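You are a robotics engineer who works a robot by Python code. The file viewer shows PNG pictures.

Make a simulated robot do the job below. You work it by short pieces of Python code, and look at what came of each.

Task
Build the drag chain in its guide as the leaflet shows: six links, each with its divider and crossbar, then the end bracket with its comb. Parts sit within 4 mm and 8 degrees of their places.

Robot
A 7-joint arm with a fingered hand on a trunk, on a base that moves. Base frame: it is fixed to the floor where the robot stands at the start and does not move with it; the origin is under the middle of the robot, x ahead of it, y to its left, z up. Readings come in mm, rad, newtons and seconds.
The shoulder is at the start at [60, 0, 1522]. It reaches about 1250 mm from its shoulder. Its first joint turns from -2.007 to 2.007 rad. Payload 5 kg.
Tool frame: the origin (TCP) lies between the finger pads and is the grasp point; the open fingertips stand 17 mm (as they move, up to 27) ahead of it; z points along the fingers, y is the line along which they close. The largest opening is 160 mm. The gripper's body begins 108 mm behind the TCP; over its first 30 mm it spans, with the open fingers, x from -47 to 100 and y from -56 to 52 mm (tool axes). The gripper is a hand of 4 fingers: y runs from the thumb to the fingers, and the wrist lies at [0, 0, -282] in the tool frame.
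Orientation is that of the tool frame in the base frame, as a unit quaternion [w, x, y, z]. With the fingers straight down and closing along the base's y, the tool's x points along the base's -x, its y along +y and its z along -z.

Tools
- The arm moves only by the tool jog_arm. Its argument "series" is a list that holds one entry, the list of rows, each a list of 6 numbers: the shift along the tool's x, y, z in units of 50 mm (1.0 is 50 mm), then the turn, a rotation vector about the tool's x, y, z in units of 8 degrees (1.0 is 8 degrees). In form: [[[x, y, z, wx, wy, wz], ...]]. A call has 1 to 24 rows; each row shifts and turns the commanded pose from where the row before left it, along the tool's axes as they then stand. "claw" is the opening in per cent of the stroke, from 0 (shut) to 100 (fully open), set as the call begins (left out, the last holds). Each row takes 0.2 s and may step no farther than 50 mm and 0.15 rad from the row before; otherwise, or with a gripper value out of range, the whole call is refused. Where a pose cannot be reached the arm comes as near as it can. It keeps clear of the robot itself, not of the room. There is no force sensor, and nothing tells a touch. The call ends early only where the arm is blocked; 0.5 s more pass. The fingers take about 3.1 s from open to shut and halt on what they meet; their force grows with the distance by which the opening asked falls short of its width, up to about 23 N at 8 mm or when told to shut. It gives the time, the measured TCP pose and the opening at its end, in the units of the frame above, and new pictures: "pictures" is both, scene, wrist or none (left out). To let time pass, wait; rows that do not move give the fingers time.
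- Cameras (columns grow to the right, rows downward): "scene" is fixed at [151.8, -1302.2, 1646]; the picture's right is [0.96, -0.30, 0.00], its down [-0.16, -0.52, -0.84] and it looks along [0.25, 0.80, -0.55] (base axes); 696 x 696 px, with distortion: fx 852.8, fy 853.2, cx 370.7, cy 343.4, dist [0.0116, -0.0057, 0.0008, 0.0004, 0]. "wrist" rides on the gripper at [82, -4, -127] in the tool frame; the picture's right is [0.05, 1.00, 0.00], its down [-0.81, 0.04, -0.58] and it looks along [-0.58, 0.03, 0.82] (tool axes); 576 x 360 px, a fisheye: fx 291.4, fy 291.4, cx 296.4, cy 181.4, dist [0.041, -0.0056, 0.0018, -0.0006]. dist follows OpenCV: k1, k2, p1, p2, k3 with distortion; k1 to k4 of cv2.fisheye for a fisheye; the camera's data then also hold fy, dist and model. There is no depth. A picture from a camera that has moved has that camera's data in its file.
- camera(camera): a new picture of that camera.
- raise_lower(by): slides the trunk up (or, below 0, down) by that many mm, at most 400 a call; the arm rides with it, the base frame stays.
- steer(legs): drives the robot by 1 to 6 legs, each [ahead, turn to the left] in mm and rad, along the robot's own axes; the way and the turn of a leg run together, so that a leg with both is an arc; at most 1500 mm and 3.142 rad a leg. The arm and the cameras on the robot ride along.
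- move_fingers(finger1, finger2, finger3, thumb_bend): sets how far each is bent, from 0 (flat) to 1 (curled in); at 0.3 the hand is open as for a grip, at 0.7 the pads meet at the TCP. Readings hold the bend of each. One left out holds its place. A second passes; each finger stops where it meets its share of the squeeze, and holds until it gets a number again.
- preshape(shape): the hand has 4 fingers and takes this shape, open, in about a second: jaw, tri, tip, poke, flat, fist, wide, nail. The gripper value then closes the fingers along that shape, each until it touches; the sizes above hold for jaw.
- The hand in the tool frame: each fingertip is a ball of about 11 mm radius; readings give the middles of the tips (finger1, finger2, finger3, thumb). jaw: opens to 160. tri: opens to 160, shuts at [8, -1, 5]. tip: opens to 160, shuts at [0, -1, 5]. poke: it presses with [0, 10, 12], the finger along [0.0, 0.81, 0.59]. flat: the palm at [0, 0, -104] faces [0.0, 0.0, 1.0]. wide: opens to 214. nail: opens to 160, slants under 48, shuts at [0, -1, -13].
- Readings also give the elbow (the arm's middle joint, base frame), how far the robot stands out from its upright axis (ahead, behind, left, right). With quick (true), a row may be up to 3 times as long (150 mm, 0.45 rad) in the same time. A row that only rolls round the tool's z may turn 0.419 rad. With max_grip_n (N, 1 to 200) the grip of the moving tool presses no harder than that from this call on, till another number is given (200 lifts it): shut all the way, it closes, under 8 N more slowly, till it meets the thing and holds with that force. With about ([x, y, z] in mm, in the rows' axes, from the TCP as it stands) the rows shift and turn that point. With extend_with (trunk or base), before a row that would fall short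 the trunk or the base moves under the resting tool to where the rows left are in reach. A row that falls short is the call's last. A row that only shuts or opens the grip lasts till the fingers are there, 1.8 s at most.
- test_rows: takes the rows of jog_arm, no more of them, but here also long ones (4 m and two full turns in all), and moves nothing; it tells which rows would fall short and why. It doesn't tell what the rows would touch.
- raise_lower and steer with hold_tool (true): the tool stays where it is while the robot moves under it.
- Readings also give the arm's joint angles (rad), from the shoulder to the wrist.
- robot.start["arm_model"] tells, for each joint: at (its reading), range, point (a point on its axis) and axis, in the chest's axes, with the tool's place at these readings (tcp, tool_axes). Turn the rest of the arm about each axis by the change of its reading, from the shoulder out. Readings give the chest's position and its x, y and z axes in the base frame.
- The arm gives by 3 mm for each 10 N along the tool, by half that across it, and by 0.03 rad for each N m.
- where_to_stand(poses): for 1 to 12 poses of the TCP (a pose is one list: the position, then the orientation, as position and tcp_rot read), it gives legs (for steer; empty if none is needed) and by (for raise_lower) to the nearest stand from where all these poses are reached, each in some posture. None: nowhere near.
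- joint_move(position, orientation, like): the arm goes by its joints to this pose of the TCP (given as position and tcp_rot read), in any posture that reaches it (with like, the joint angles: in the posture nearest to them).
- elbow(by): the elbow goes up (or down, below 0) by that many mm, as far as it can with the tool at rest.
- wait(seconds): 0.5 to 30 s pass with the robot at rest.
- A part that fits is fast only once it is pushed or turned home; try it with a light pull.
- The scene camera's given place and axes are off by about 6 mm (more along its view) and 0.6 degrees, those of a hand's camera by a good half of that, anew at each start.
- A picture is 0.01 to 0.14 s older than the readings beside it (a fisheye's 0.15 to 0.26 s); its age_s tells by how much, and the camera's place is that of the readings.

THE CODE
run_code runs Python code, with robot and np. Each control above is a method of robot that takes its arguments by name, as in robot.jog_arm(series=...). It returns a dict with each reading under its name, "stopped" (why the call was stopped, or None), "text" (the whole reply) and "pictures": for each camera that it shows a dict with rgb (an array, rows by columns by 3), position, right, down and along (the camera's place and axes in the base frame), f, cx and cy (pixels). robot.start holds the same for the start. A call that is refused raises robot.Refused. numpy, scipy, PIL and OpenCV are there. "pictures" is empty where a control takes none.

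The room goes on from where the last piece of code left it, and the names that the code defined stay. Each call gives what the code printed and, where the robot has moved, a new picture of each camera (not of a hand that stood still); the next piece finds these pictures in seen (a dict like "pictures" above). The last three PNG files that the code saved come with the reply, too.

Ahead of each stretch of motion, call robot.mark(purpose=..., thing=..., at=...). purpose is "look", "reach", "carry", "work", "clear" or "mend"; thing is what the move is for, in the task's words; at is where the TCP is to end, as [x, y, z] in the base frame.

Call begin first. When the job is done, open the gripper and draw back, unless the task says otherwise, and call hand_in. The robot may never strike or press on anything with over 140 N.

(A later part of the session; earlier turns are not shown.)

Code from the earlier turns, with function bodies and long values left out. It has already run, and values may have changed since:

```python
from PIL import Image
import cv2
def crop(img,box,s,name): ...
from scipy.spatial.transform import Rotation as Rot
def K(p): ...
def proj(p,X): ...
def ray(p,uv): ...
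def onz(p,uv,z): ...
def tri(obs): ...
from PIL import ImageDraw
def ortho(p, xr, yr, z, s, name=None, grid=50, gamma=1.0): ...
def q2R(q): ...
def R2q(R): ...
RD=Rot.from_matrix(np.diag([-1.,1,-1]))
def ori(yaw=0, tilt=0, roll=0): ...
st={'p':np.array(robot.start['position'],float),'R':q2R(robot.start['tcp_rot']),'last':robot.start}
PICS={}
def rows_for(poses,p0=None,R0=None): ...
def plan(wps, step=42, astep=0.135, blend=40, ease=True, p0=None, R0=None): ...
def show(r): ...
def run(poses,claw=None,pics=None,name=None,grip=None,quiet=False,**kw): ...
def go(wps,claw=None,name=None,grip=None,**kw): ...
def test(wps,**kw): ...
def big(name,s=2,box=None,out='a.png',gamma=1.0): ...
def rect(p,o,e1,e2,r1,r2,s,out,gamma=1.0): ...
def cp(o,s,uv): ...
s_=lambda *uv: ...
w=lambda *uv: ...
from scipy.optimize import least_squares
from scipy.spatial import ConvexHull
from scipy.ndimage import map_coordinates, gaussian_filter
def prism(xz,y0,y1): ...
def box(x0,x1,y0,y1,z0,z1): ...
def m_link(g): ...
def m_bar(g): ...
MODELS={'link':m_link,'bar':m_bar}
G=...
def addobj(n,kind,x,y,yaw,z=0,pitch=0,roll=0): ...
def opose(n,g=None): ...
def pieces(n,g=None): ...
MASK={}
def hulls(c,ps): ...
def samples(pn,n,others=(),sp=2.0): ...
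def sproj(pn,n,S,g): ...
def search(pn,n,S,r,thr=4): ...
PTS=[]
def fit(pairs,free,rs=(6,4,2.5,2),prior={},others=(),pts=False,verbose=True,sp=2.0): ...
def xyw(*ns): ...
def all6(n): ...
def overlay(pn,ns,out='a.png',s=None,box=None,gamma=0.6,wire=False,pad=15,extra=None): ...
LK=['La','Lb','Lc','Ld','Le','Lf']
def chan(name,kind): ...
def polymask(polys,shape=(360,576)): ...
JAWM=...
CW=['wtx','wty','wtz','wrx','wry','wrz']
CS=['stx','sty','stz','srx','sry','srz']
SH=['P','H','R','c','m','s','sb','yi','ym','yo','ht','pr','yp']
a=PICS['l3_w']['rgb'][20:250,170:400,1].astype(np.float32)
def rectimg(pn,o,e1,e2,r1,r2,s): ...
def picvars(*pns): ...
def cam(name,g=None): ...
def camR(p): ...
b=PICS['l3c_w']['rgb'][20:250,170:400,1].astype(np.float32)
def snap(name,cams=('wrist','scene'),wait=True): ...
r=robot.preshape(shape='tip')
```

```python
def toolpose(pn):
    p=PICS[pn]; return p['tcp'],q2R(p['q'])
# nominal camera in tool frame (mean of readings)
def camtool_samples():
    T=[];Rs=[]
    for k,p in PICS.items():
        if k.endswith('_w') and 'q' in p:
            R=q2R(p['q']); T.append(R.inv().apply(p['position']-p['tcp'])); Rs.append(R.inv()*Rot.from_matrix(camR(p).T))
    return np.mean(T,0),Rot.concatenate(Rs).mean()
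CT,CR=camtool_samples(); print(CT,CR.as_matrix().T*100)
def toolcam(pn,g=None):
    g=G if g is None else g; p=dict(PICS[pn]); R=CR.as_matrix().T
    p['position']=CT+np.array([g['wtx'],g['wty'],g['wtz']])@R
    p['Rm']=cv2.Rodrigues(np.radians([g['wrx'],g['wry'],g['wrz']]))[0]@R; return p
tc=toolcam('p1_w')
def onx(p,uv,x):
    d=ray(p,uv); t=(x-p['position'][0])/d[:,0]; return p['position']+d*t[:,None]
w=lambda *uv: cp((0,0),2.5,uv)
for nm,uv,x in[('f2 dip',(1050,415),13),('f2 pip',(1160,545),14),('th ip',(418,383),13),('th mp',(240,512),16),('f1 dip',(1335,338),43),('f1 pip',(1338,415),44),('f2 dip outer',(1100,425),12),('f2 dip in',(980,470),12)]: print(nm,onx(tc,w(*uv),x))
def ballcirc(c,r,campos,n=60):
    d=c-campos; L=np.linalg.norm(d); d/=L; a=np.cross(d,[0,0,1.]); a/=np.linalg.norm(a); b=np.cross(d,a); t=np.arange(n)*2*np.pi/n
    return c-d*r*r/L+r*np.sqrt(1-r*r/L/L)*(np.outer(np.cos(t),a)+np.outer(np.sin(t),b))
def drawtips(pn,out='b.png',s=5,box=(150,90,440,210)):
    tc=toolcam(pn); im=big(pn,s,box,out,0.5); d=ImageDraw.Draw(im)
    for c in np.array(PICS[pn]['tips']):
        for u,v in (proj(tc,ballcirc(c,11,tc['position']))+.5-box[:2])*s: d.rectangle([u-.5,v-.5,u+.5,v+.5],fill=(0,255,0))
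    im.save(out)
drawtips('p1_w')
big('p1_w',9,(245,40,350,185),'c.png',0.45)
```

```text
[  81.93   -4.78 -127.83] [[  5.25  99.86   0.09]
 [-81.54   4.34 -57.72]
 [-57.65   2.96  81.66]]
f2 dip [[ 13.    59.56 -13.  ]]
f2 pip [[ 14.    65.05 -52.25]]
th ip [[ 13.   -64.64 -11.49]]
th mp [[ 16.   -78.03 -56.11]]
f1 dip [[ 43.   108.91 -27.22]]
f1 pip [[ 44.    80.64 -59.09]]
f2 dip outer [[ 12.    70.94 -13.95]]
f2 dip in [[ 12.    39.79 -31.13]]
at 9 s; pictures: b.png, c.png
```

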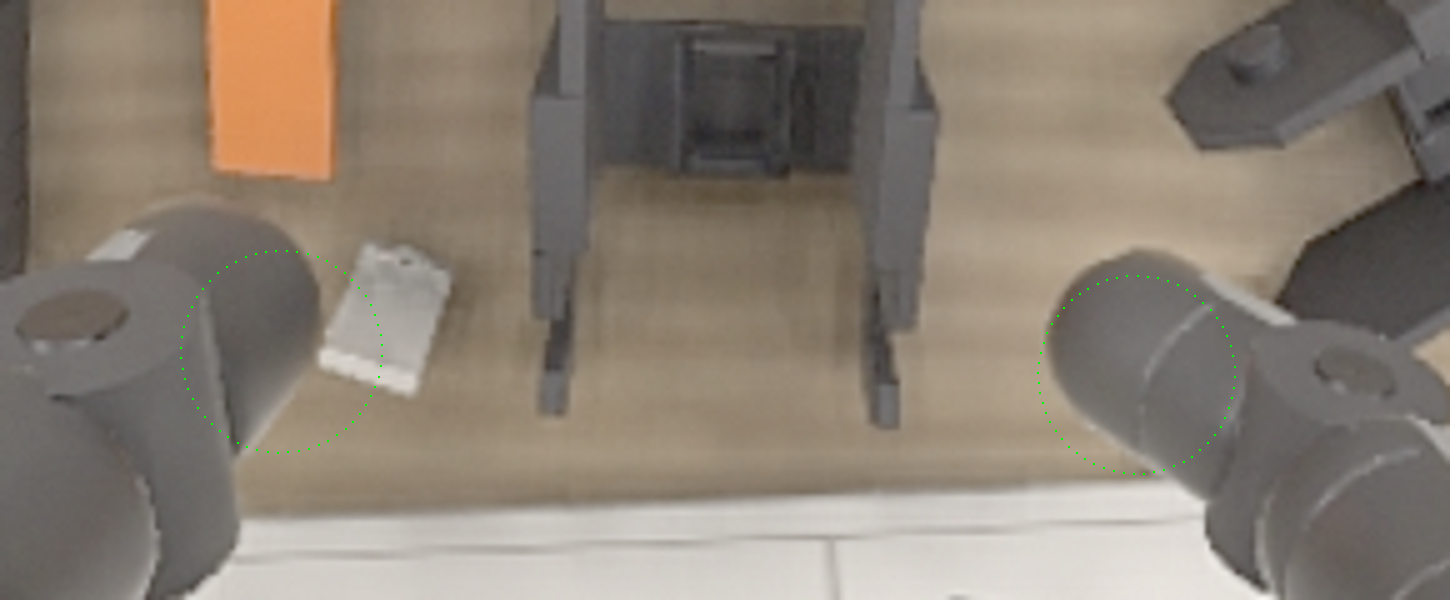

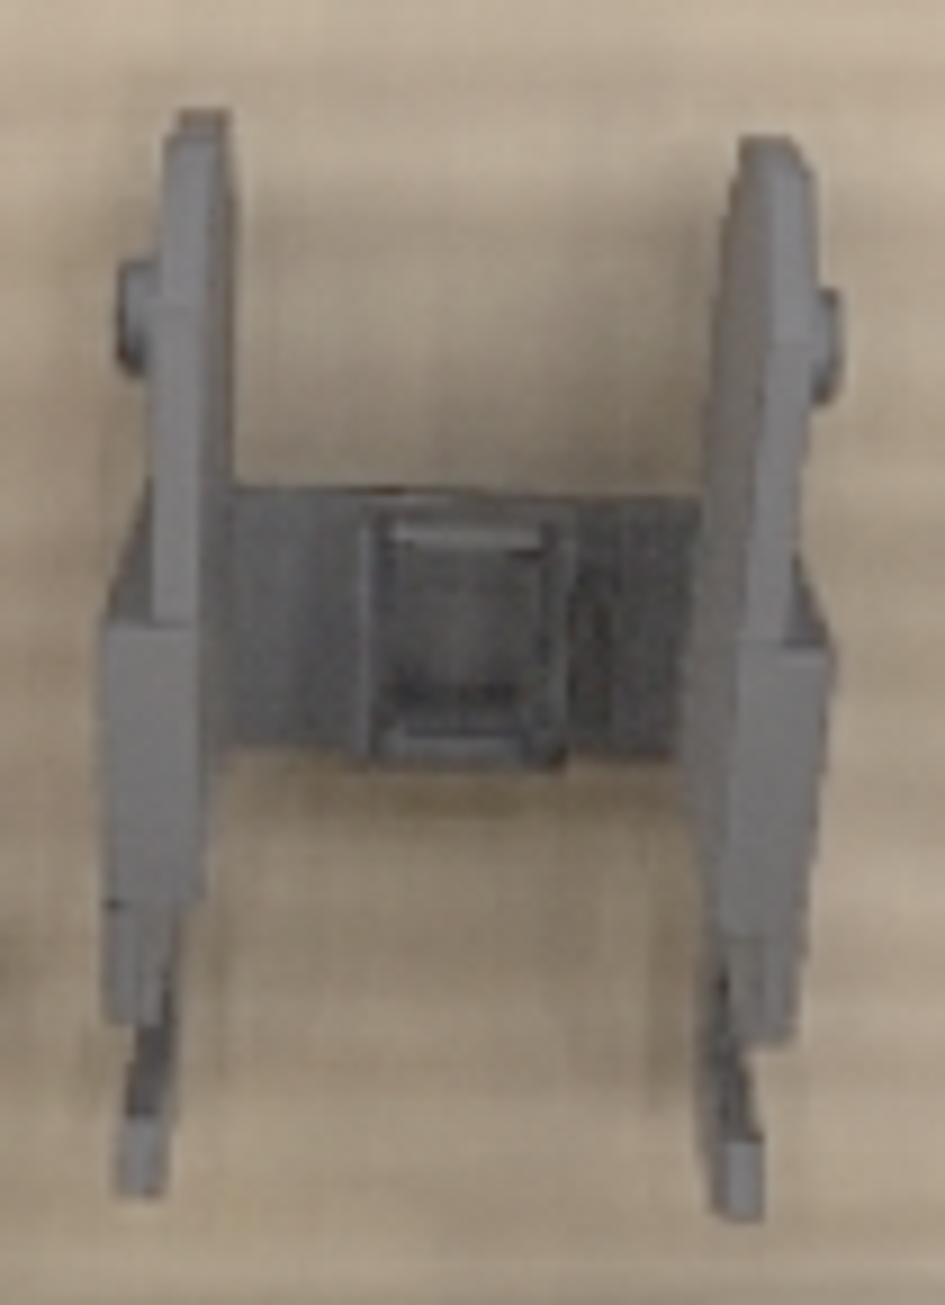

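```python
snap('p1'); print(st['last']['finger_gap'],st['last']['fingertips'],st['last']['position'])
drawtips('p1_w')
```

```text
71.2 [[30.7, 123.1, -12.6], [0.1, 45.8, 5.8], [-29.2, 123.0, -12.5], [-0.3, -49.0, 3.7]] [500.9, -170.1, 890.4]
at 10 s; pictures: scene, wrist, b.png
```

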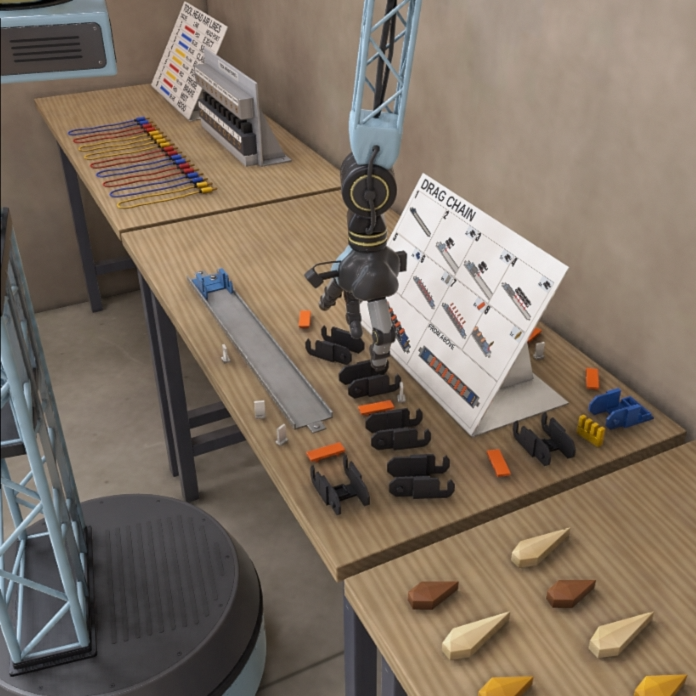

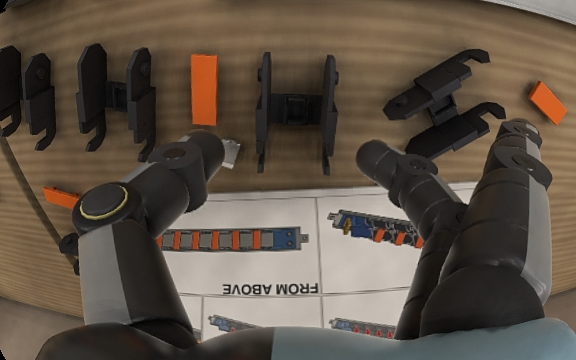

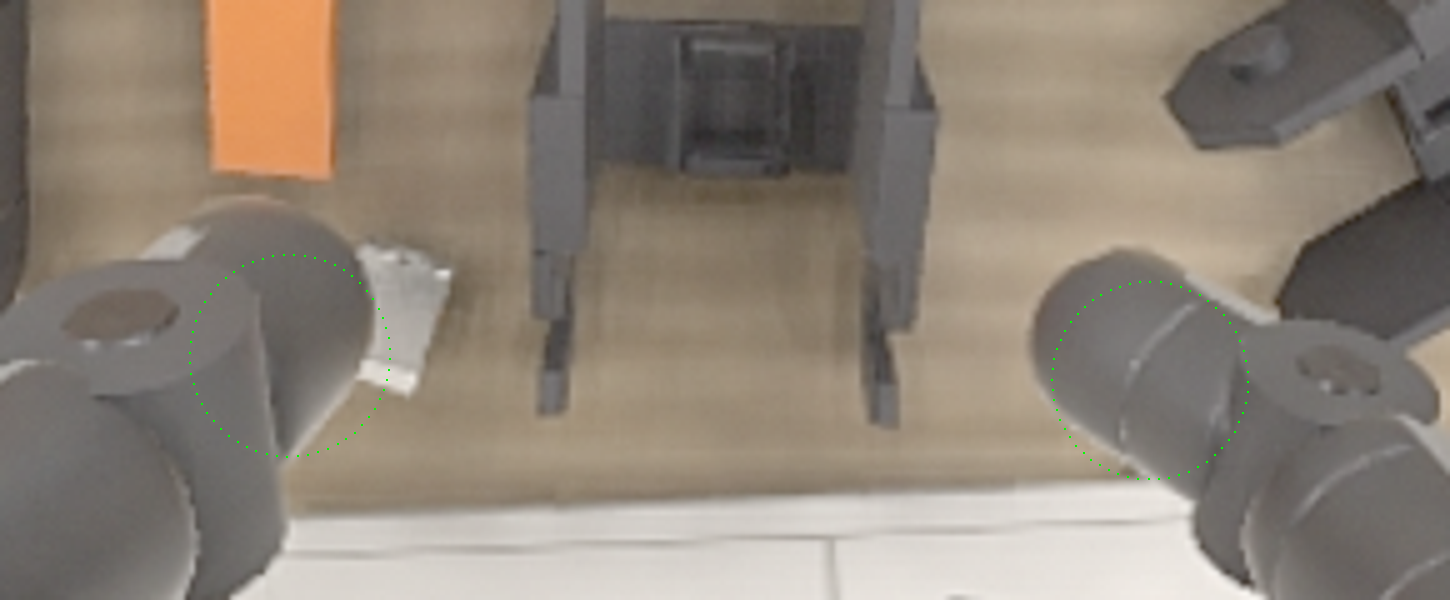

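```python
def finger_balls(tips,marg=0):
    out=[]; tips=np.array(tips,float)
    for i,t in enumerate(tips):
        if i==3: ch=[(t,13),(t+[0,-15*min(1,(120+t[1])/70),-16],16),(np.array([0,0.55*t[1]-50,-56]),19),(np.array([0,-45,-110.]),22)]
        elif t[1]>110: ch=[(t,11),(t+[0,-15,-13],14),(np.array([t[0],80,-59]),16),(np.array([t[0],45,-105.]),17)]
        else: ch=[(t,11),(t+[0,14.5*min(1.2,(91-t[1])/45)-3*(t[1]>80),-19],14),(np.array([t[0],0.42*t[1]+46,-52]),16),(np.array([t[0],45,-105.]),17)]
        for (a,ra),(b,rb) in zip(ch[:-1],ch[1:]):
            for u in np.linspace(0,1,7): out.append((a+(b-a)*u,ra+(rb-ra)*u+marg))
    return out
def automask(pn,marg=1.5):
    tc=toolcam(pn); m=np.zeros((360,576),np.uint8); m[318:]=1
    for c,r in finger_balls(PICS[pn]['tips'],marg):
        cv2.fillPoly(m,[np.clip(proj(tc,ballcirc(c,r,tc['position'],24)),-2000,2000).round().astype(np.int32)],1)
    MASK[pn]=m>0
def fuse(pn,free=True):
    p=PICS[pn]
    if 'raw' not in p: p['raw']=(p['position'].copy(),camR(p).copy())
    Rc=Rot.from_matrix(p['raw'][1].T)*CR.inv(); pc=p['raw'][0]-Rc.apply(CT)
    Ps=[pc,p['tcp']]; Rs=[Rc,q2R(p['q'])]; wp=[.6,1]; wr=[1,1]
    if free and 'cmd' in p: Ps.append(p['cmd'][0]); Rs.append(p['cmd'][1]); wp.append(.7); wr.append(.5)
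    P=np.average(Ps,0,wp); R=Rot.concatenate(Rs).mean(wr); p['tool']=(P,R)
    p['position']=P+R.apply(CT); p['R0']=(R*CR).as_matrix().T; p['right'],p['down'],p['along']=p['R0']
CT=np.array([82,-4.5,-127.5])
for k in('s0_w','l3c_w','p1_w'): fuse(k)
# fingertip outline points
TIPOBS=[]
def tipobs(pn,idx,c,r,arc,rad=9):
    tc=toolcam(pn); c=np.array(c,float); uv=proj(tc,ballcirc(c,r,tc['position'],72)); cc=uv.mean(0); n=uv-cc; n/=np.linalg.norm(n,axis=1)[:,None]
    ang=np.degrees(np.arctan2(-n[:,1],n[:,0]))%360; sel=((ang-arc[0])%360)<=((arc[1]-arc[0])%360)
    im=gaussian_filter(PICS[pn]['rgb'][...,0].astype(float),.5); ts=np.arange(-rad,rad+.01,.25); q=uv[sel,None]+ts[None,:,None]*n[sel,None]
    pr=map_coordinates(im,[q[...,1],q[...,0]],order=3); gr=pr[:,4:]-pr[:,:-4]; k=gr.argmax(1); e=uv[sel]+ts[2:-2][k][:,None]*n[sel]
    ok=gr.max(1)>8; d=ray(tc,e[ok])
    f=lambda x:np.linalg.norm(np.cross(d,c+x[0]*tc['Rm'][0]+x[1]*tc['Rm'][1]-tc['position']),axis=1)-r
    s=least_squares(f,[0,0],loss='cauchy',f_scale=.3); c2=c+s.x[0]*tc['Rm'][0]+s.x[1]*tc['Rm'][1]
    print(pn,idx,ok.sum(),s.x,np.median(np.abs(s.fun)).round(2)); return (pn,c,proj(tc,c2)[0])
for k in CW: G[k]=0.
G['wtx']=3;G['wty']=3.5
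TIPOBS=[tipobs('l3c_w',3,[0,-93,4],13,(0,110),5),tipobs('l3c_w',0,[30,91,6],11,(70,190),5),tipobs('l3c_w',1,[0,91,6],11,(90,200),5),tipobs('l3c_w',2,[-30,91,6],11,(90,200),5),
        tipobs('s0_w',3,[0,-93,4],13,(0,110),5),tipobs('s0_w',0,[30,91,6],11,(70,190),5),
        tipobs('p1_w',3,[0,-49,4],13,(320,110),5),tipobs('p1_w',1,[0,45.8,6],11,(70,220),5)]
PICS['l3c_w']['tips']=PICS['l3c_w']['tips']; automask('p1_w'); MASK['l3c_w']=JAWM
im=PICS['p1_w']['rgb'].copy(); im[MASK['p1_w']]//=2; im[MASK['p1_w'],0]+=60; Image.fromarray(im).resize((1152,720)).save('a.png')
```

```text
l3c_w 3 22 [ 0.02 -0.9 ] 0.16
l3c_w 0 25 [ 0.62 -0.77] 0.1
l3c_w 1 22 [ 0.91 -0.72] 0.26
l3c_w 2 22 [ 0.6  -0.48] 0.08
s0_w 3 22 [ 0.75 -0.37] 0.12
s0_w 0 22 [ 1.19 -1.  ] 0.16
p1_w 3 29 [-0.43 -0.51] 0.16
p1_w 1 30 [ 0.72 -0.9 ] 0.14
at 10 s; pictures: a.png
```

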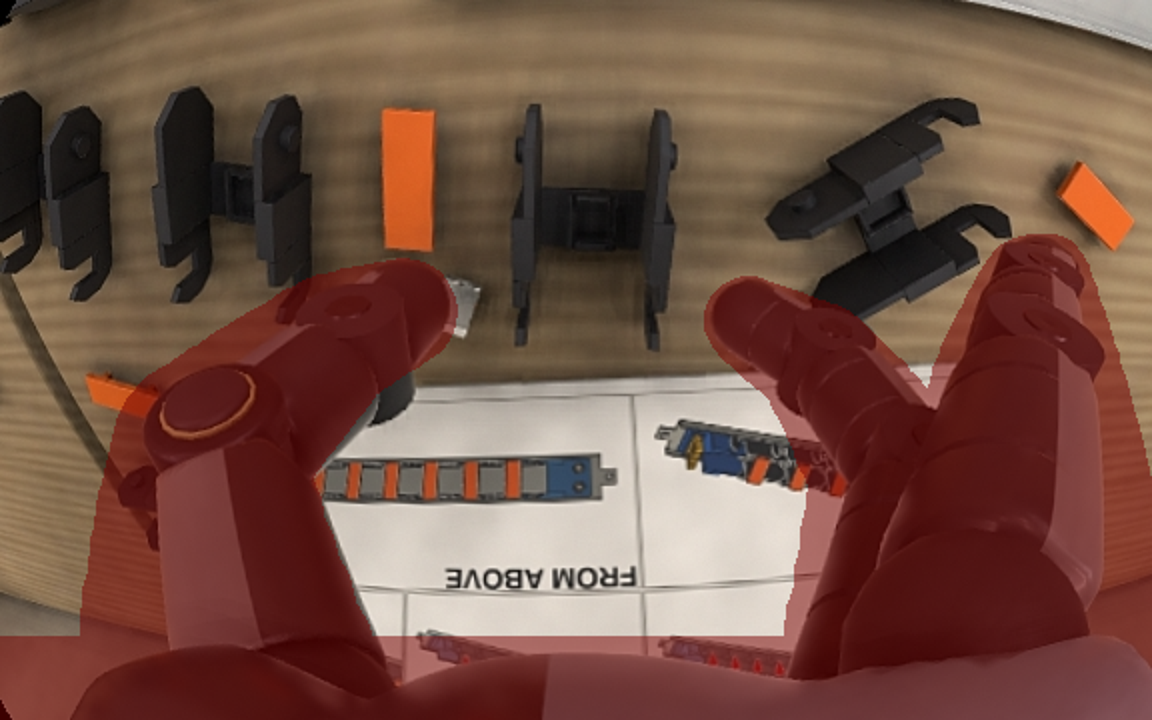

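```python
def finger_balls(tips,marg=0):
    out=[]; tips=np.array(tips,float)
    for i,t in enumerate(tips):
        if i==3: ch=[(t,13),(t+[0,-11*min(1.3,(100+t[1])/50),-19],17.5),(np.array([0,0.5*t[1]-46,-56]),19),(np.array([0,-45,-110.]),22)]
        elif t[1]>110: ch=[(t,11),(t+[0,-15,-13],14),(np.array([t[0],80,-59]),16),(np.array([t[0],45,-105.]),17)]
        else: ch=[(t,11),(t+[0,13*min(1.3,(91-t[1])/45)-3*(t[1]>80),-19],14.5),(np.array([t[0],0.42*t[1]+44,-52]),15),(np.array([t[0],45,-105.]),16)]
        for (a,ra),(b,rb) in zip(ch[:-1],ch[1:]):
            for u in np.linspace(0,1,7): out.append((a+(b-a)*u,ra+(rb-ra)*u+marg))
    return out
automask('p1_w')
def fit(pairs,free,rs=(6,4,2.5,2),prior={},others=(),pts=False,verbose=True,sp=2.0,tips=False,hide=(),wt={}):
    g0=dict(G)
    for r in rs:
        D=[]
        for pn,n in pairs:
            S=samples(pn,n,others,sp)
            if len(S[0])==0: continue
            q,ok=search(pn,n,S,r); S=tuple(s[ok] for s in S)
            if ok.sum(): D.append((pn,n,S,q[ok]))
        def f(x):
            g=dict(G); g.update(zip(free,x)); cs={pn:cam(pn,g) for pn in set([d[0] for d in D]+([p[0] for p in PTS] if pts else []))}; Vs={n:np.vstack(pieces(n,g)) for n in set(d[1] for d in D)}
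            res=[wt.get(pn,1)*((proj(cs[pn],Vs[n][S[0]]*(1-S[2][:,None])+Vs[n][S[1]]*S[2][:,None])-q)*S[3]).sum(1) for pn,n,S,q in D]
            if pts:
                for pn,nm,uv in PTS: res.append(2*(proj(cs[pn],[g[nm+'.x'],g[nm+'.y'],g['zt']+g[nm+'.z']])[0]-uv))
            res=np.concatenate(res); fs=0.6 if r<=3 else 1.5
            res=np.sign(res)*fs*np.sqrt(np.log1p((res/fs)**2))
            ex=[res]
            if tips:
                tc=toolcam('p1_w',g); ex.append(0.5*(proj(tc,[t[1] for t in TIPOBS])-np.array([t[2] for t in TIPOBS])).ravel())
            ex.append(0.6*np.array([(g[k]-(v[0] if isinstance(v,tuple) else g0[k]))/(v[1] if isinstance(v,tuple) else v) for k,v in prior.items()]))
            return np.concatenate(ex)
        x0=np.array([G[k] for k in free],float); x=x0.copy(); fx=f(x); lam=1e-4
        for it in range(6):
            J=np.array([(f(x+1e-3*e)-fx)/1e-3 for e in np.eye(len(x))]).T; A=J.T@J; done=True
            for tr in range(8):
                dx=-np.linalg.solve(A+lam*np.diag(np.diag(A))+1e-6*np.eye(len(x)),J.T@fx); f2=f(x+dx)
                if f2@f2<fx@fx: done=(fx@fx-f2@f2)<1e-3*(fx@fx); x=x+dx; fx=f2; lam/=10; break
                lam=max(lam*10,1e-5)
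            if done: break
        G.update(zip(free,x.tolist()))
    if verbose:
        sd=np.sqrt(np.diag(np.linalg.pinv(A)))*0.6
        print('n',len(fx),'med',np.median(np.abs(fx)).round(2),' '.join('%s=%.2f(%.2f)'%(k,G[k],e) for k,e in zip(free,sd) if not any(h in k for h in hide)))
    return D
def picvars(*pns,sp=.45,sa=.13):
    pr={}
    for pn in pns:
        for k,s in zip(('dx','dy','dz','ax','ay','az'),(sp,sp,sp,sa,sa,sa)):
            G.setdefault(pn+'.'+k,0.); pr[pn+'.'+k]=(0,s)
    return pr
PRI={**{k:(0,3.) for k in CW[:3]},**{k:(0,.35) for k in CW[3:]},**{k:(0,7.) for k in CS[:3]},**{k:(0,.6) for k in CS[3:]}}
pp={**picvars('s0_w','p1_w'),**picvars('l1_w','l2_w',sp=8,sa=1)}
# bring each view to the links first
for pn in('p1_w','s0_w','l1_w','l2_w'):
    prs=[(pn,n) for n in {'p1_w':('La','Lb','Lc','Ld'),'s0_w':('La','Ld','Le','Lf'),'l1_w':('Lc','Ld','Le','Lf'),'l2_w':('La',)}[pn]]
    fit(prs,[pn+'.d'+k for k in 'xyz'],rs=(10,6,3),sp=4)
PAIRS=[('l3_s',n) for n in LK]+[('l1_w',n) for n in('Lc','Ld','Le','Lf')]+[('s0_w',n) for n in('La','Ld','Le','Lf')]+[('p1_w',n) for n in('La','Lb','Lc','Ld')]
pp={**picvars('s0_w','p1_w'),**picvars('l1_w',sp=8,sa=1)}
G['m2']=12.
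fit(PAIRS,xyw(*LK)+CW+CS+['zt']+SH+list(pp),rs=(3,2.5,2),prior={**PRI,**pp,**{k:3. for k in SH}},sp=3,tips=True)
overlay('p1_w',LK[:4],'a.png',s=4,box=(180,30,520,190))
```

```text
n 455 med 0.39 p1_w.dx=0.14(0.06) p1_w.dy=-2.72(0.04) p1_w.dz=-2.09(0.08)
n 85 med 0.2 s0_w.dx=-1.49(0.46) s0_w.dy=-4.18(0.47) s0_w.dz=-0.66(0.68)
n 302 med 0.21 l1_w.dx=-1.30(0.11) l1_w.dy=-3.74(0.08) l1_w.dz=-1.12(0.24)
n 34 med 0.12 l2_w.dx=-0.60(0.28) l2_w.dy=-1.83(1.13) l2_w.dz=-4.50(1.15)
n 1647 med 0.19 La.x=478.13(0.75) La.y=-50.64(0.75) La.yaw=133.11(0.16) Lb.x=506.00(0.69) Lb.y=-167.24(0.62) Lb.yaw=5.12(0.14) Lc.x=507.69(0.67) Lc.y=-313.00(0.58) Lc.yaw=-5.61(0.15) Ld.x=504.14(0.73) Ld.y=-425.79(0.60) Ld.yaw=-13.97(0.16) Le.x=388.92(0.65) Le.y=-411.00(0.62) Le.yaw=98.76(0.17) Lf.x=716.58(1.00) Lf.y=-401.38(0.85) Lf.yaw=96.73(0.25) wtx=2.44(0.44) wty=3.77(0.41) wtz=0.64(0.53) wrx=0.13(0.12) wry=-0.04(0.10) wrz=0.00(0.10) stx=6.72(2.39) sty=-5.67(2.04) stz=-0.83(2.24) srx=-0.24(0.08) sry=0.07(0.10) srz=0.20(0.10) zt=799.58(0.79) P=61.63(0.25) H=34.49(0.14) R=15.62(0.15) c=9.94(0.15) m=12.10(0.07) s=6.12(0.11) sb=11.53(0.21) yi=19.88(0.06) ym=24.08(0.06) yo=28.29(0.07) ht=30.55(0.30) pr=5.03(0.32) yp=27.93(0.16) s0_w.dx=0.05(0.44) s0_w.dy=0.01(0.44) s0_w.dz=0.01(0.44) s0_w.ax=0.00(0.10) s0_w.ay=-0.02(0.10) s0_w.az=0.01(0.09) p1_w.dx=-0.04(0.44) p1_w.dy=0.05(0.45) p1_w.dz=-0.02(0.44) p1_w.ax=0.00(0.11) p1_w.ay=-0.01(0.10) p1_w.az=0.02(0.09) l1_w.dx=-0.41(0.78) l1_w.dy=-0.80(1.17) l1_w.dz=0.12(0.84) l1_w.ax=0.13(0.16) l1_w.ay=-0.03(0.18) l1_w.az=0.12(0.13)
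at 10 s; pictures: a.png
```

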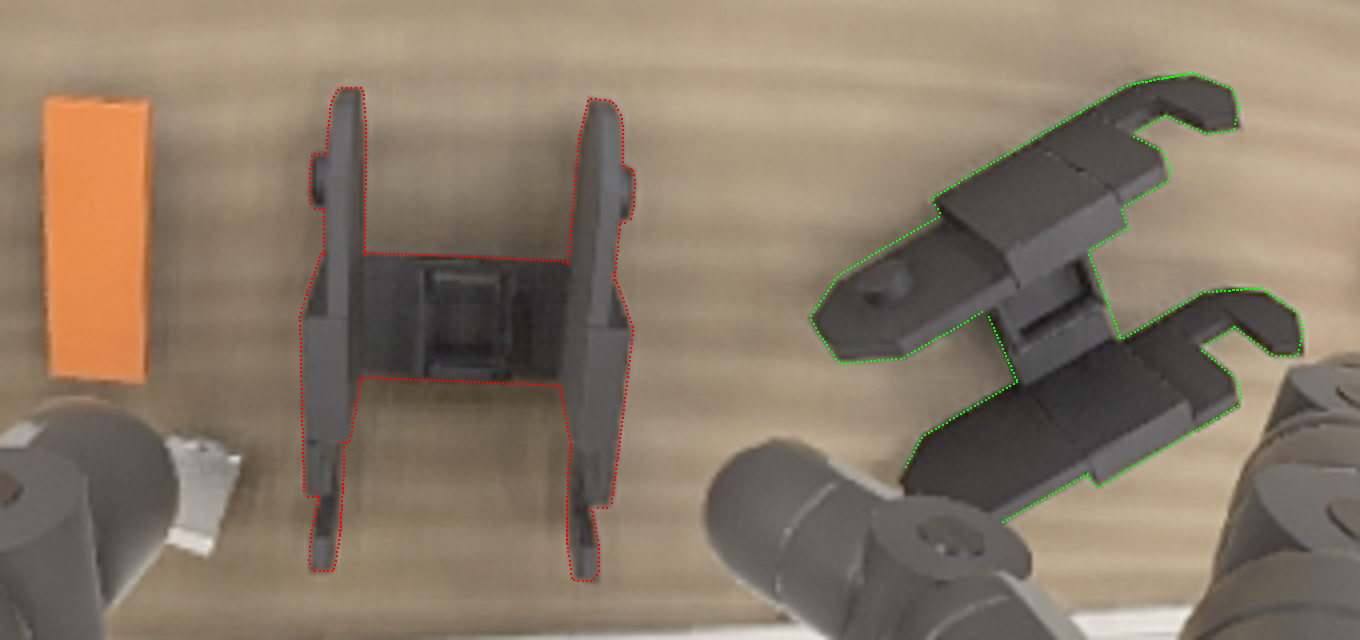

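```python
def surf(n,step=2.5):
    out=[]
    for v in pieces(n):
        h=ConvexHull(v,qhull_options='QJ')
        for s in h.simplices:
            a,b,c=v[s]; m=int(max(np.linalg.norm(b-a),np.linalg.norm(c-a),np.linalg.norm(c-b))/step)+1
            i,j=np.meshgrid(np.arange(m+1),np.arange(m+1)); k=(i+j)<=m
            out.append(a+np.outer(i[k]/m,b-a)+np.outer(j[k]/m,c-a))
    return np.vstack(out)
def tips_for(gap,shape='tip'):
    return [[30,123.5,-13],[0,gap/2+10.4,6],[-30,123.5,-13],[0,-gap/2-13.6,3.8]]
def clear(p,R,tips,ns,lab=''):
    B=finger_balls(tips); C=np.array([b[0] for b in B]); r=np.array([b[1] for b in B]); C=p+R.apply(C); o=[]
    for n in ns:
        Sx=surf(n); d=np.linalg.norm(C[:,None]-Sx[None],axis=2).min(1)-r; o.append('%s:%s'%(n,d.reshape(4,-1).min(1).round(1)))
    print(lab,'table',(C[:,2]-r-800).reshape(4,-1).min(1).round(1),' '.join(o))
def link_grasp(n,lx=-4,h=26,roll=-2.5):
    p,R=opose(n); Rt=ori(G[n+'.yaw'],0,roll); c=p+R.apply([lx,0,h]); return c-Rt.apply([0,-0.6,4.9]),Rt
for roll in(-1.6,-3,-4.5):
    p,R=link_grasp('Lb',roll=roll); clear(p,R,tips_for(71),['La','Lb','Lc'],str(roll))
```

```text
-1.6 table [35.9 14.8 35.9 12.3] La:[  5.3   6.    7.4 102.8] Lb:[63.5  7.2 60.6  7.2] Lc:[171.1 151.  175.8  39.6]
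-3 table [39.  15.9 39.  11.1] La:[  7.5   7.    9.4 102.8] Lb:[63.8  7.2 60.9  7.2] Lc:[169.4 151.  174.1  38.6]
-4.5 table [42.2 17.1 42.2  9.9] La:[ 10.1   8.1  11.7 102.7] Lb:[64.1  7.2 61.3  7.2] Lc:[167.5 151.  172.2  37.3]
at 10 s; pictures: none, as the robot has not moved
```

```python
def setclaw(c,grip=None,n=1):
    a=dict(series=[[[0.]*6]*n],claw=c)
    if grip is not None: a['max_grip_n']=grip
    r=robot.jog_arm(**a); st['last']=r; print('claw',c,'t',r['time'],'gap',r['finger_gap'],'tips',r['fingertips'][1],r['fingertips'][3],r['stopped']); return r
def look(name,free=True):
    snap(name); fuse(name+'_w',free); automask(name+'_w')
p,R=link_grasp('Lb',roll=-2)
robot.mark(purpose='reach',thing='link 1',at=p.tolist())
go([(p,R)],step=25)
setclaw(0)
look('g1'); show(st['last']); print(st['last']['fingertips'],st['last']['finger_gap'])
overlay('g1_w',['Lb'],'a.png',pad=50)
```

```text
t 11.0 pos [ 501.5 -167.8  831.7] err [-0.47 -0.63  1.2 ] rot err(deg, base) [-0.05  0.02  0.27] gap 71.1 stopped None
claw 0 t 12.7 gap 50.9 tips [0.1, 35.2, 5.7] [0.3, -38.3, 3.9] None
t 13.3 pos [ 501.7 -167.8  831.7] err [-0.27 -0.63  1.2 ] rot err(deg, base) [-0.05 -0.09  0.15] gap 50.9 stopped None
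[[30.2, 99.3, 3.5], [0.1, 35.2, 5.7], [-29.5, 102.1, 2.1], [0.3, -38.3, 3.9]] 50.9
at 14 s; pictures: scene, wrist, a.png
```

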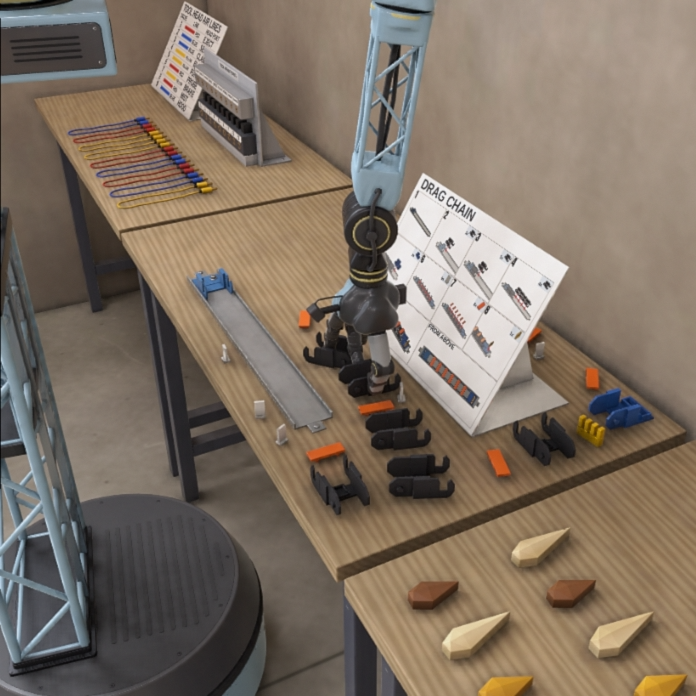

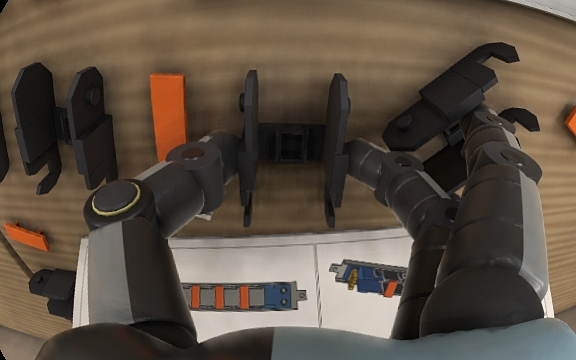

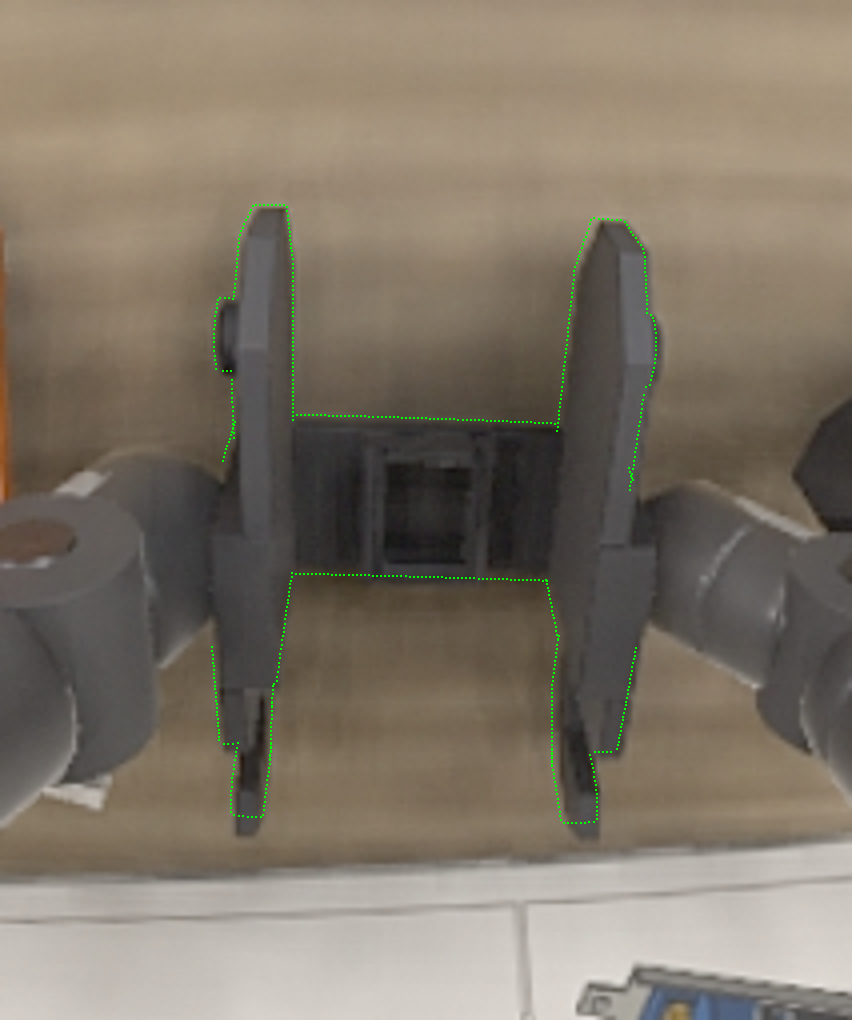

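```python
print(st['last']['text'])
addobj('La2','link',G['La.x'],G['La.y'],G['La.yaw'])
overlay('g1_w',['La'],'a.png',box=(360,20,576,220))
fit([('g1_w','La2')],xyw('La2'),rs=(14,10,6,3))
overlay('g1_w',['La2'],'b.png',box=(360,20,576,220))
overlay('g1_s',['La','La2'],'c.png',box=(290,300,410,410))
```

```text
time: 13.3
position: [501.7, -167.8, 831.7]
tcp_rot: [0.0, -0.046, 0.999, 0.017]
finger_gap: 50.9
shape: tip
bend: [0.22, 0.58, 0.22, 0.57]
fingertips: [[30.2, 99.3, 3.5], [0.1, 35.2, 5.7], [-29.5, 102.1, 2.1], [0.3, -38.3, 3.9]]
joint angles: [0.389, 1.381, 0.01, 1.902, -0.161, -0.126, -1.89]
elbow: [519.1, -187.2, 1575.7]
trunk travel left (down, up): [-877.0, 113.0]
robot x, y, heading: [-3.2, 0.3, 0.002]
stands out: [611.0, 310.0, 350.0, 350.0]
chest position: [-0.3, 0.5, 1522.3]
chest axes: [[1.0, 0.0, -0.0001], [0.0, 1.0, 0.0], [0.0001, 0.0, 1.0]]
n 26 med 0.87 La2.x=476.32(0.30) La2.y=-52.47(0.44) La2.yaw=135.21(0.43)
at 14 s; pictures: a.png, b.png, c.png
```

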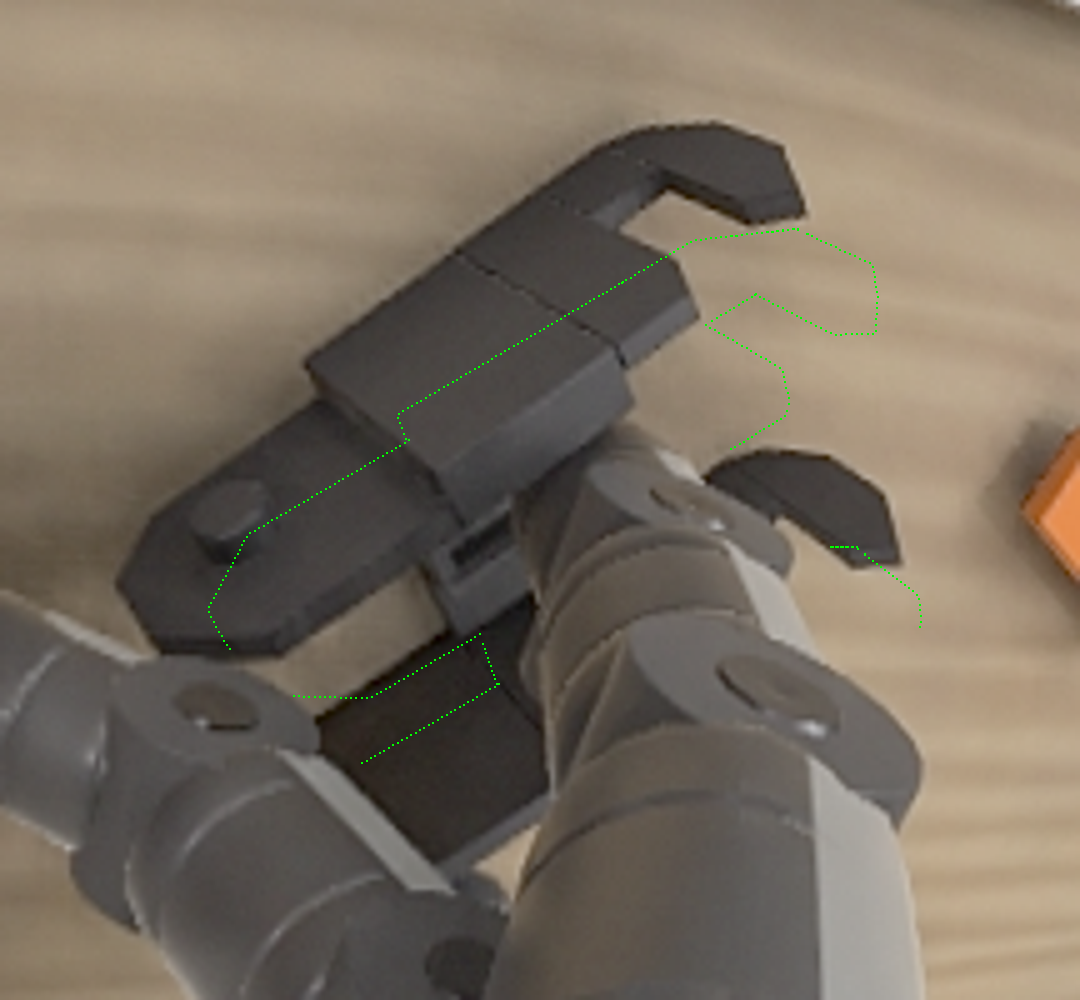

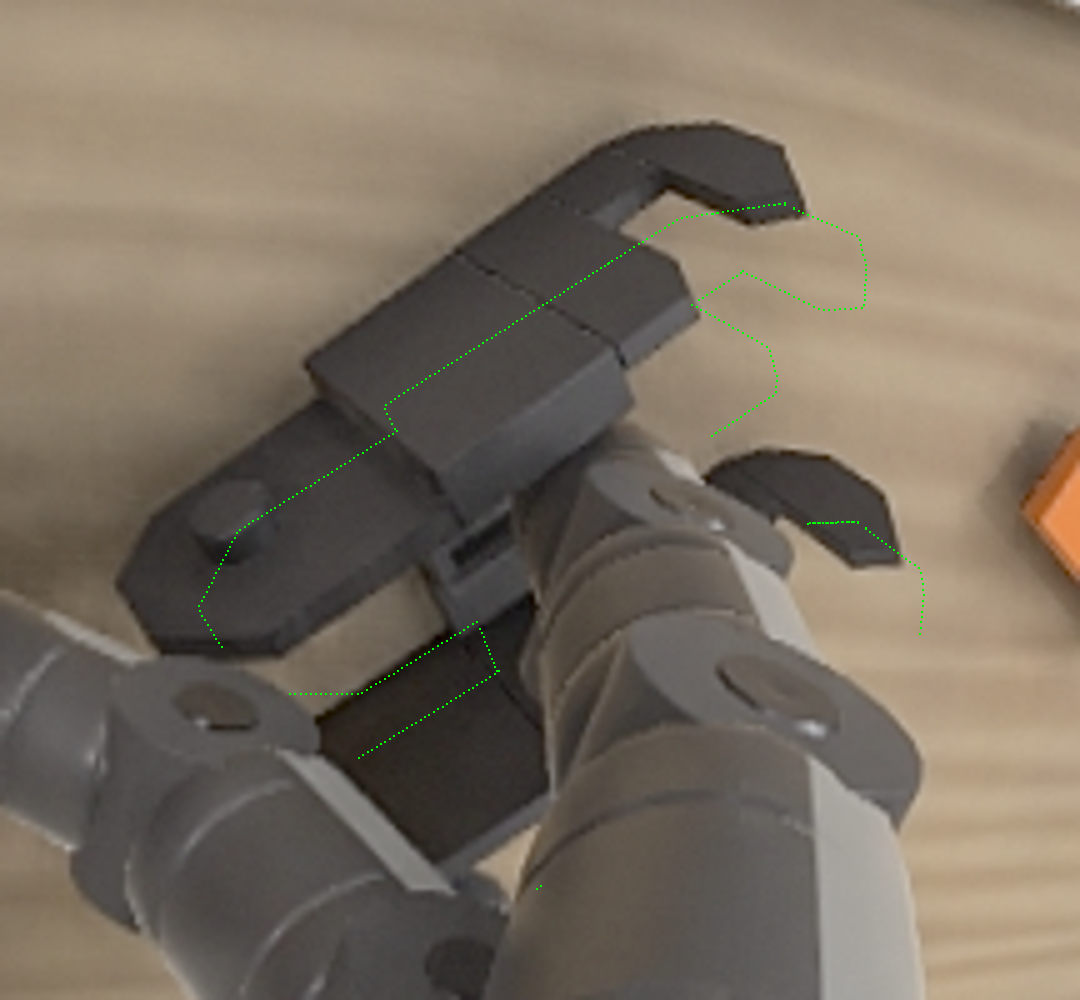

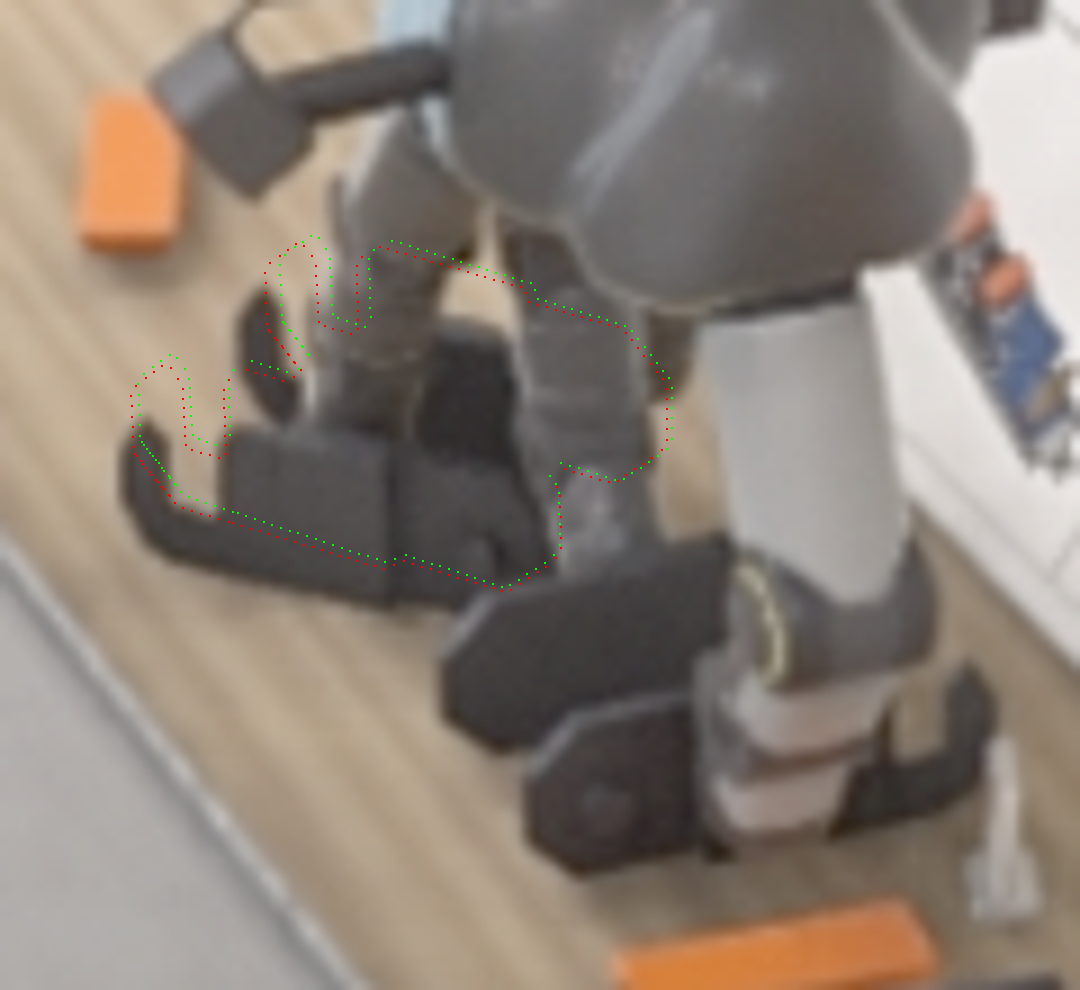

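```python
big('p1_s',14,(180,255,260,320),'a.png',0.7)
ortho(cam('p1_s'),(230,460),(-300,380),803,2.2,'b.png')
```

```text
at 14 s; pictures: a.png, b.png
```

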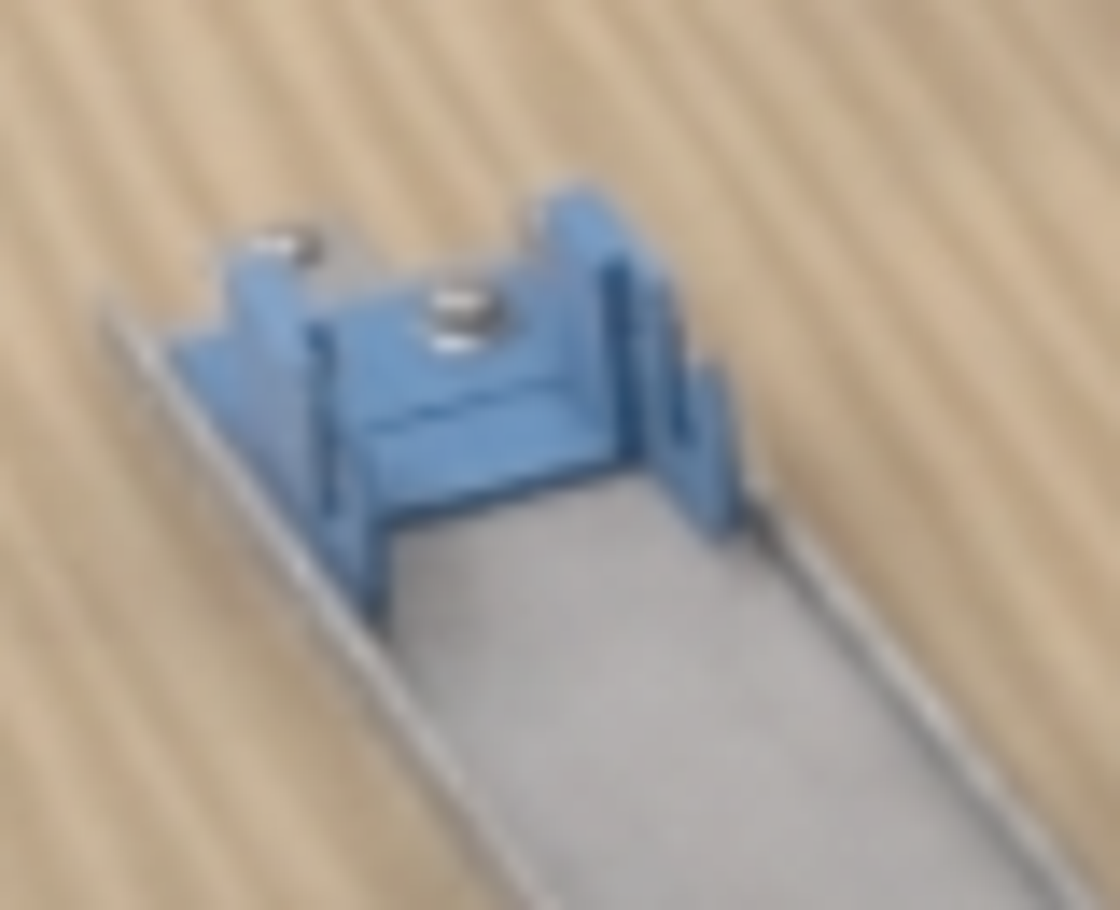

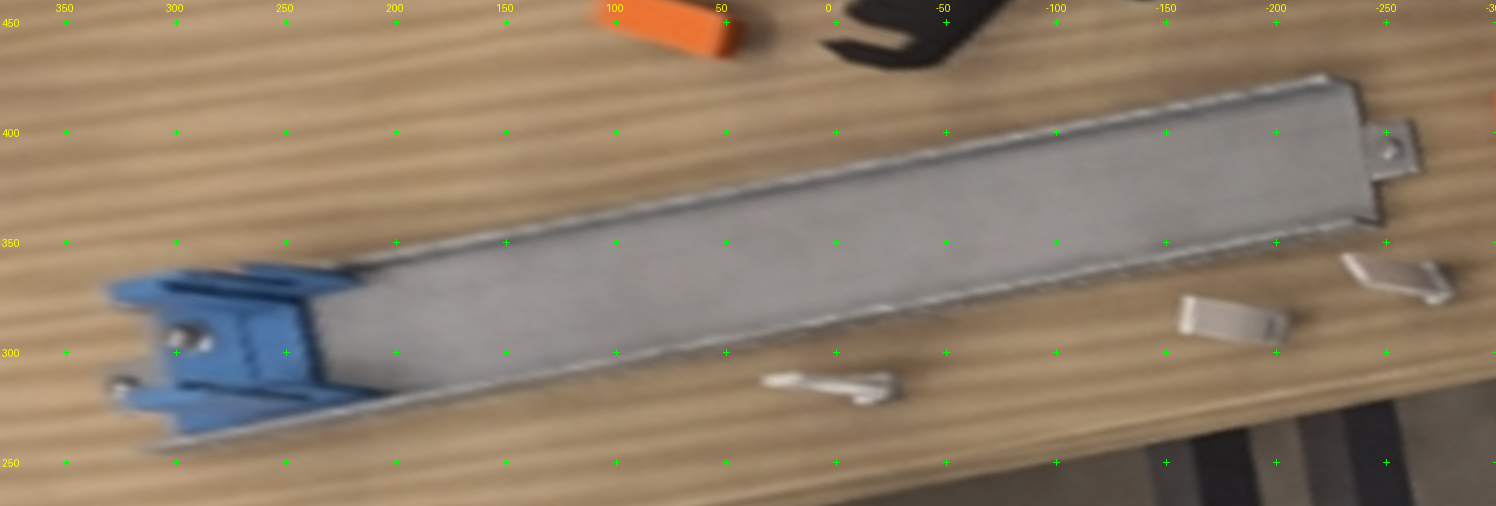

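```python
def m_fix(g):
    ps=m_link(g); m=g['m']; out=[]
    for k,o in((1,0),(-1,5)):
        out+=[box(-m,m,k*g['yi'],k*g['ym'],0,g['H'])]+ps[o+1:o+4]
    out.append(box(-m,m,-g['yi']-1,g['yi']+1,0,g['ffl'])); out.append(box(-g['fL'],-m+1,-g['fw'],g['fw'],0,g['fh']))
    return out
G.update(ffl=4,fL=50,fw=28,fh=4); MODELS['fix']=m_fix
addobj('F','fix',303,248,-79.8,z=2)
fit([('p1_s','F')],xyw('F'),rs=(4,3,2)); overlay('p1_s',['F'],'a.png',s=14)
addobj('Lb2','link',G['Lb.x'],G['Lb.y'],G['Lb.yaw']); fit([('g1_w','Lb2')],all6('Lb2'),rs=(4,3,2))
def inhand(pn,n):
    P,R=PICS[pn]['tool']; p,Q=opose(n); return R.inv().apply(p-P),R.inv()*Q
def tool_for(p,Q,ih):
    R=Q*ih[1].inv(); return np.array(p)-R.apply(ih[0]),R
def setpose(n,p,Q):
    G[n+'.x'],G[n+'.y'],G[n+'.z']=(np.array(p)-[0,0,G['zt']]).tolist(); G[n+'.yaw'],G[n+'.pitch'],G[n+'.roll']=Q.as_euler('ZYX',degrees=True).tolist()
IH=inhand('g1_w','Lb2'); print(IH[0],(RD.inv()*IH[1]).as_euler('ZYX',degrees=True))
QG=Rot.from_euler('z',-79.8,degrees=True); pF=np.array([G['F.x'],G['F.y'],802.])
tp,tR=tool_for(pF+QG.apply([62,0,42]),QG,IH); print(tp)
test([(st['p']+[0,0,60],st['R']),(tp,tR)])
```

```text
n 63 med 0.19 F.x=299.40(0.26) F.y=249.31(0.52) F.yaw=-79.63(0.47)
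n 291 med 0.35 Lb2.x=505.89(0.09) Lb2.y=-166.82(0.05) Lb2.z=1.72(0.15) Lb2.yaw=5.22(0.05) Lb2.pitch=-0.20(0.25) Lb2.roll=-0.30(0.13)
[-4.11 -0.93 29.85] [-0.02 -0.19 -2.31]
[309.39 192.19 873.88]
every row is in reach
fingertips at the last pose, as now bent (base frame): [[401.0, 240.0, 875.0], [344.0, 199.0, 871.0], [410.0, 181.0, 875.0], [272.0, 186.0, 870.0]]
at 14 s; pictures: scene, wrist, a.png
```

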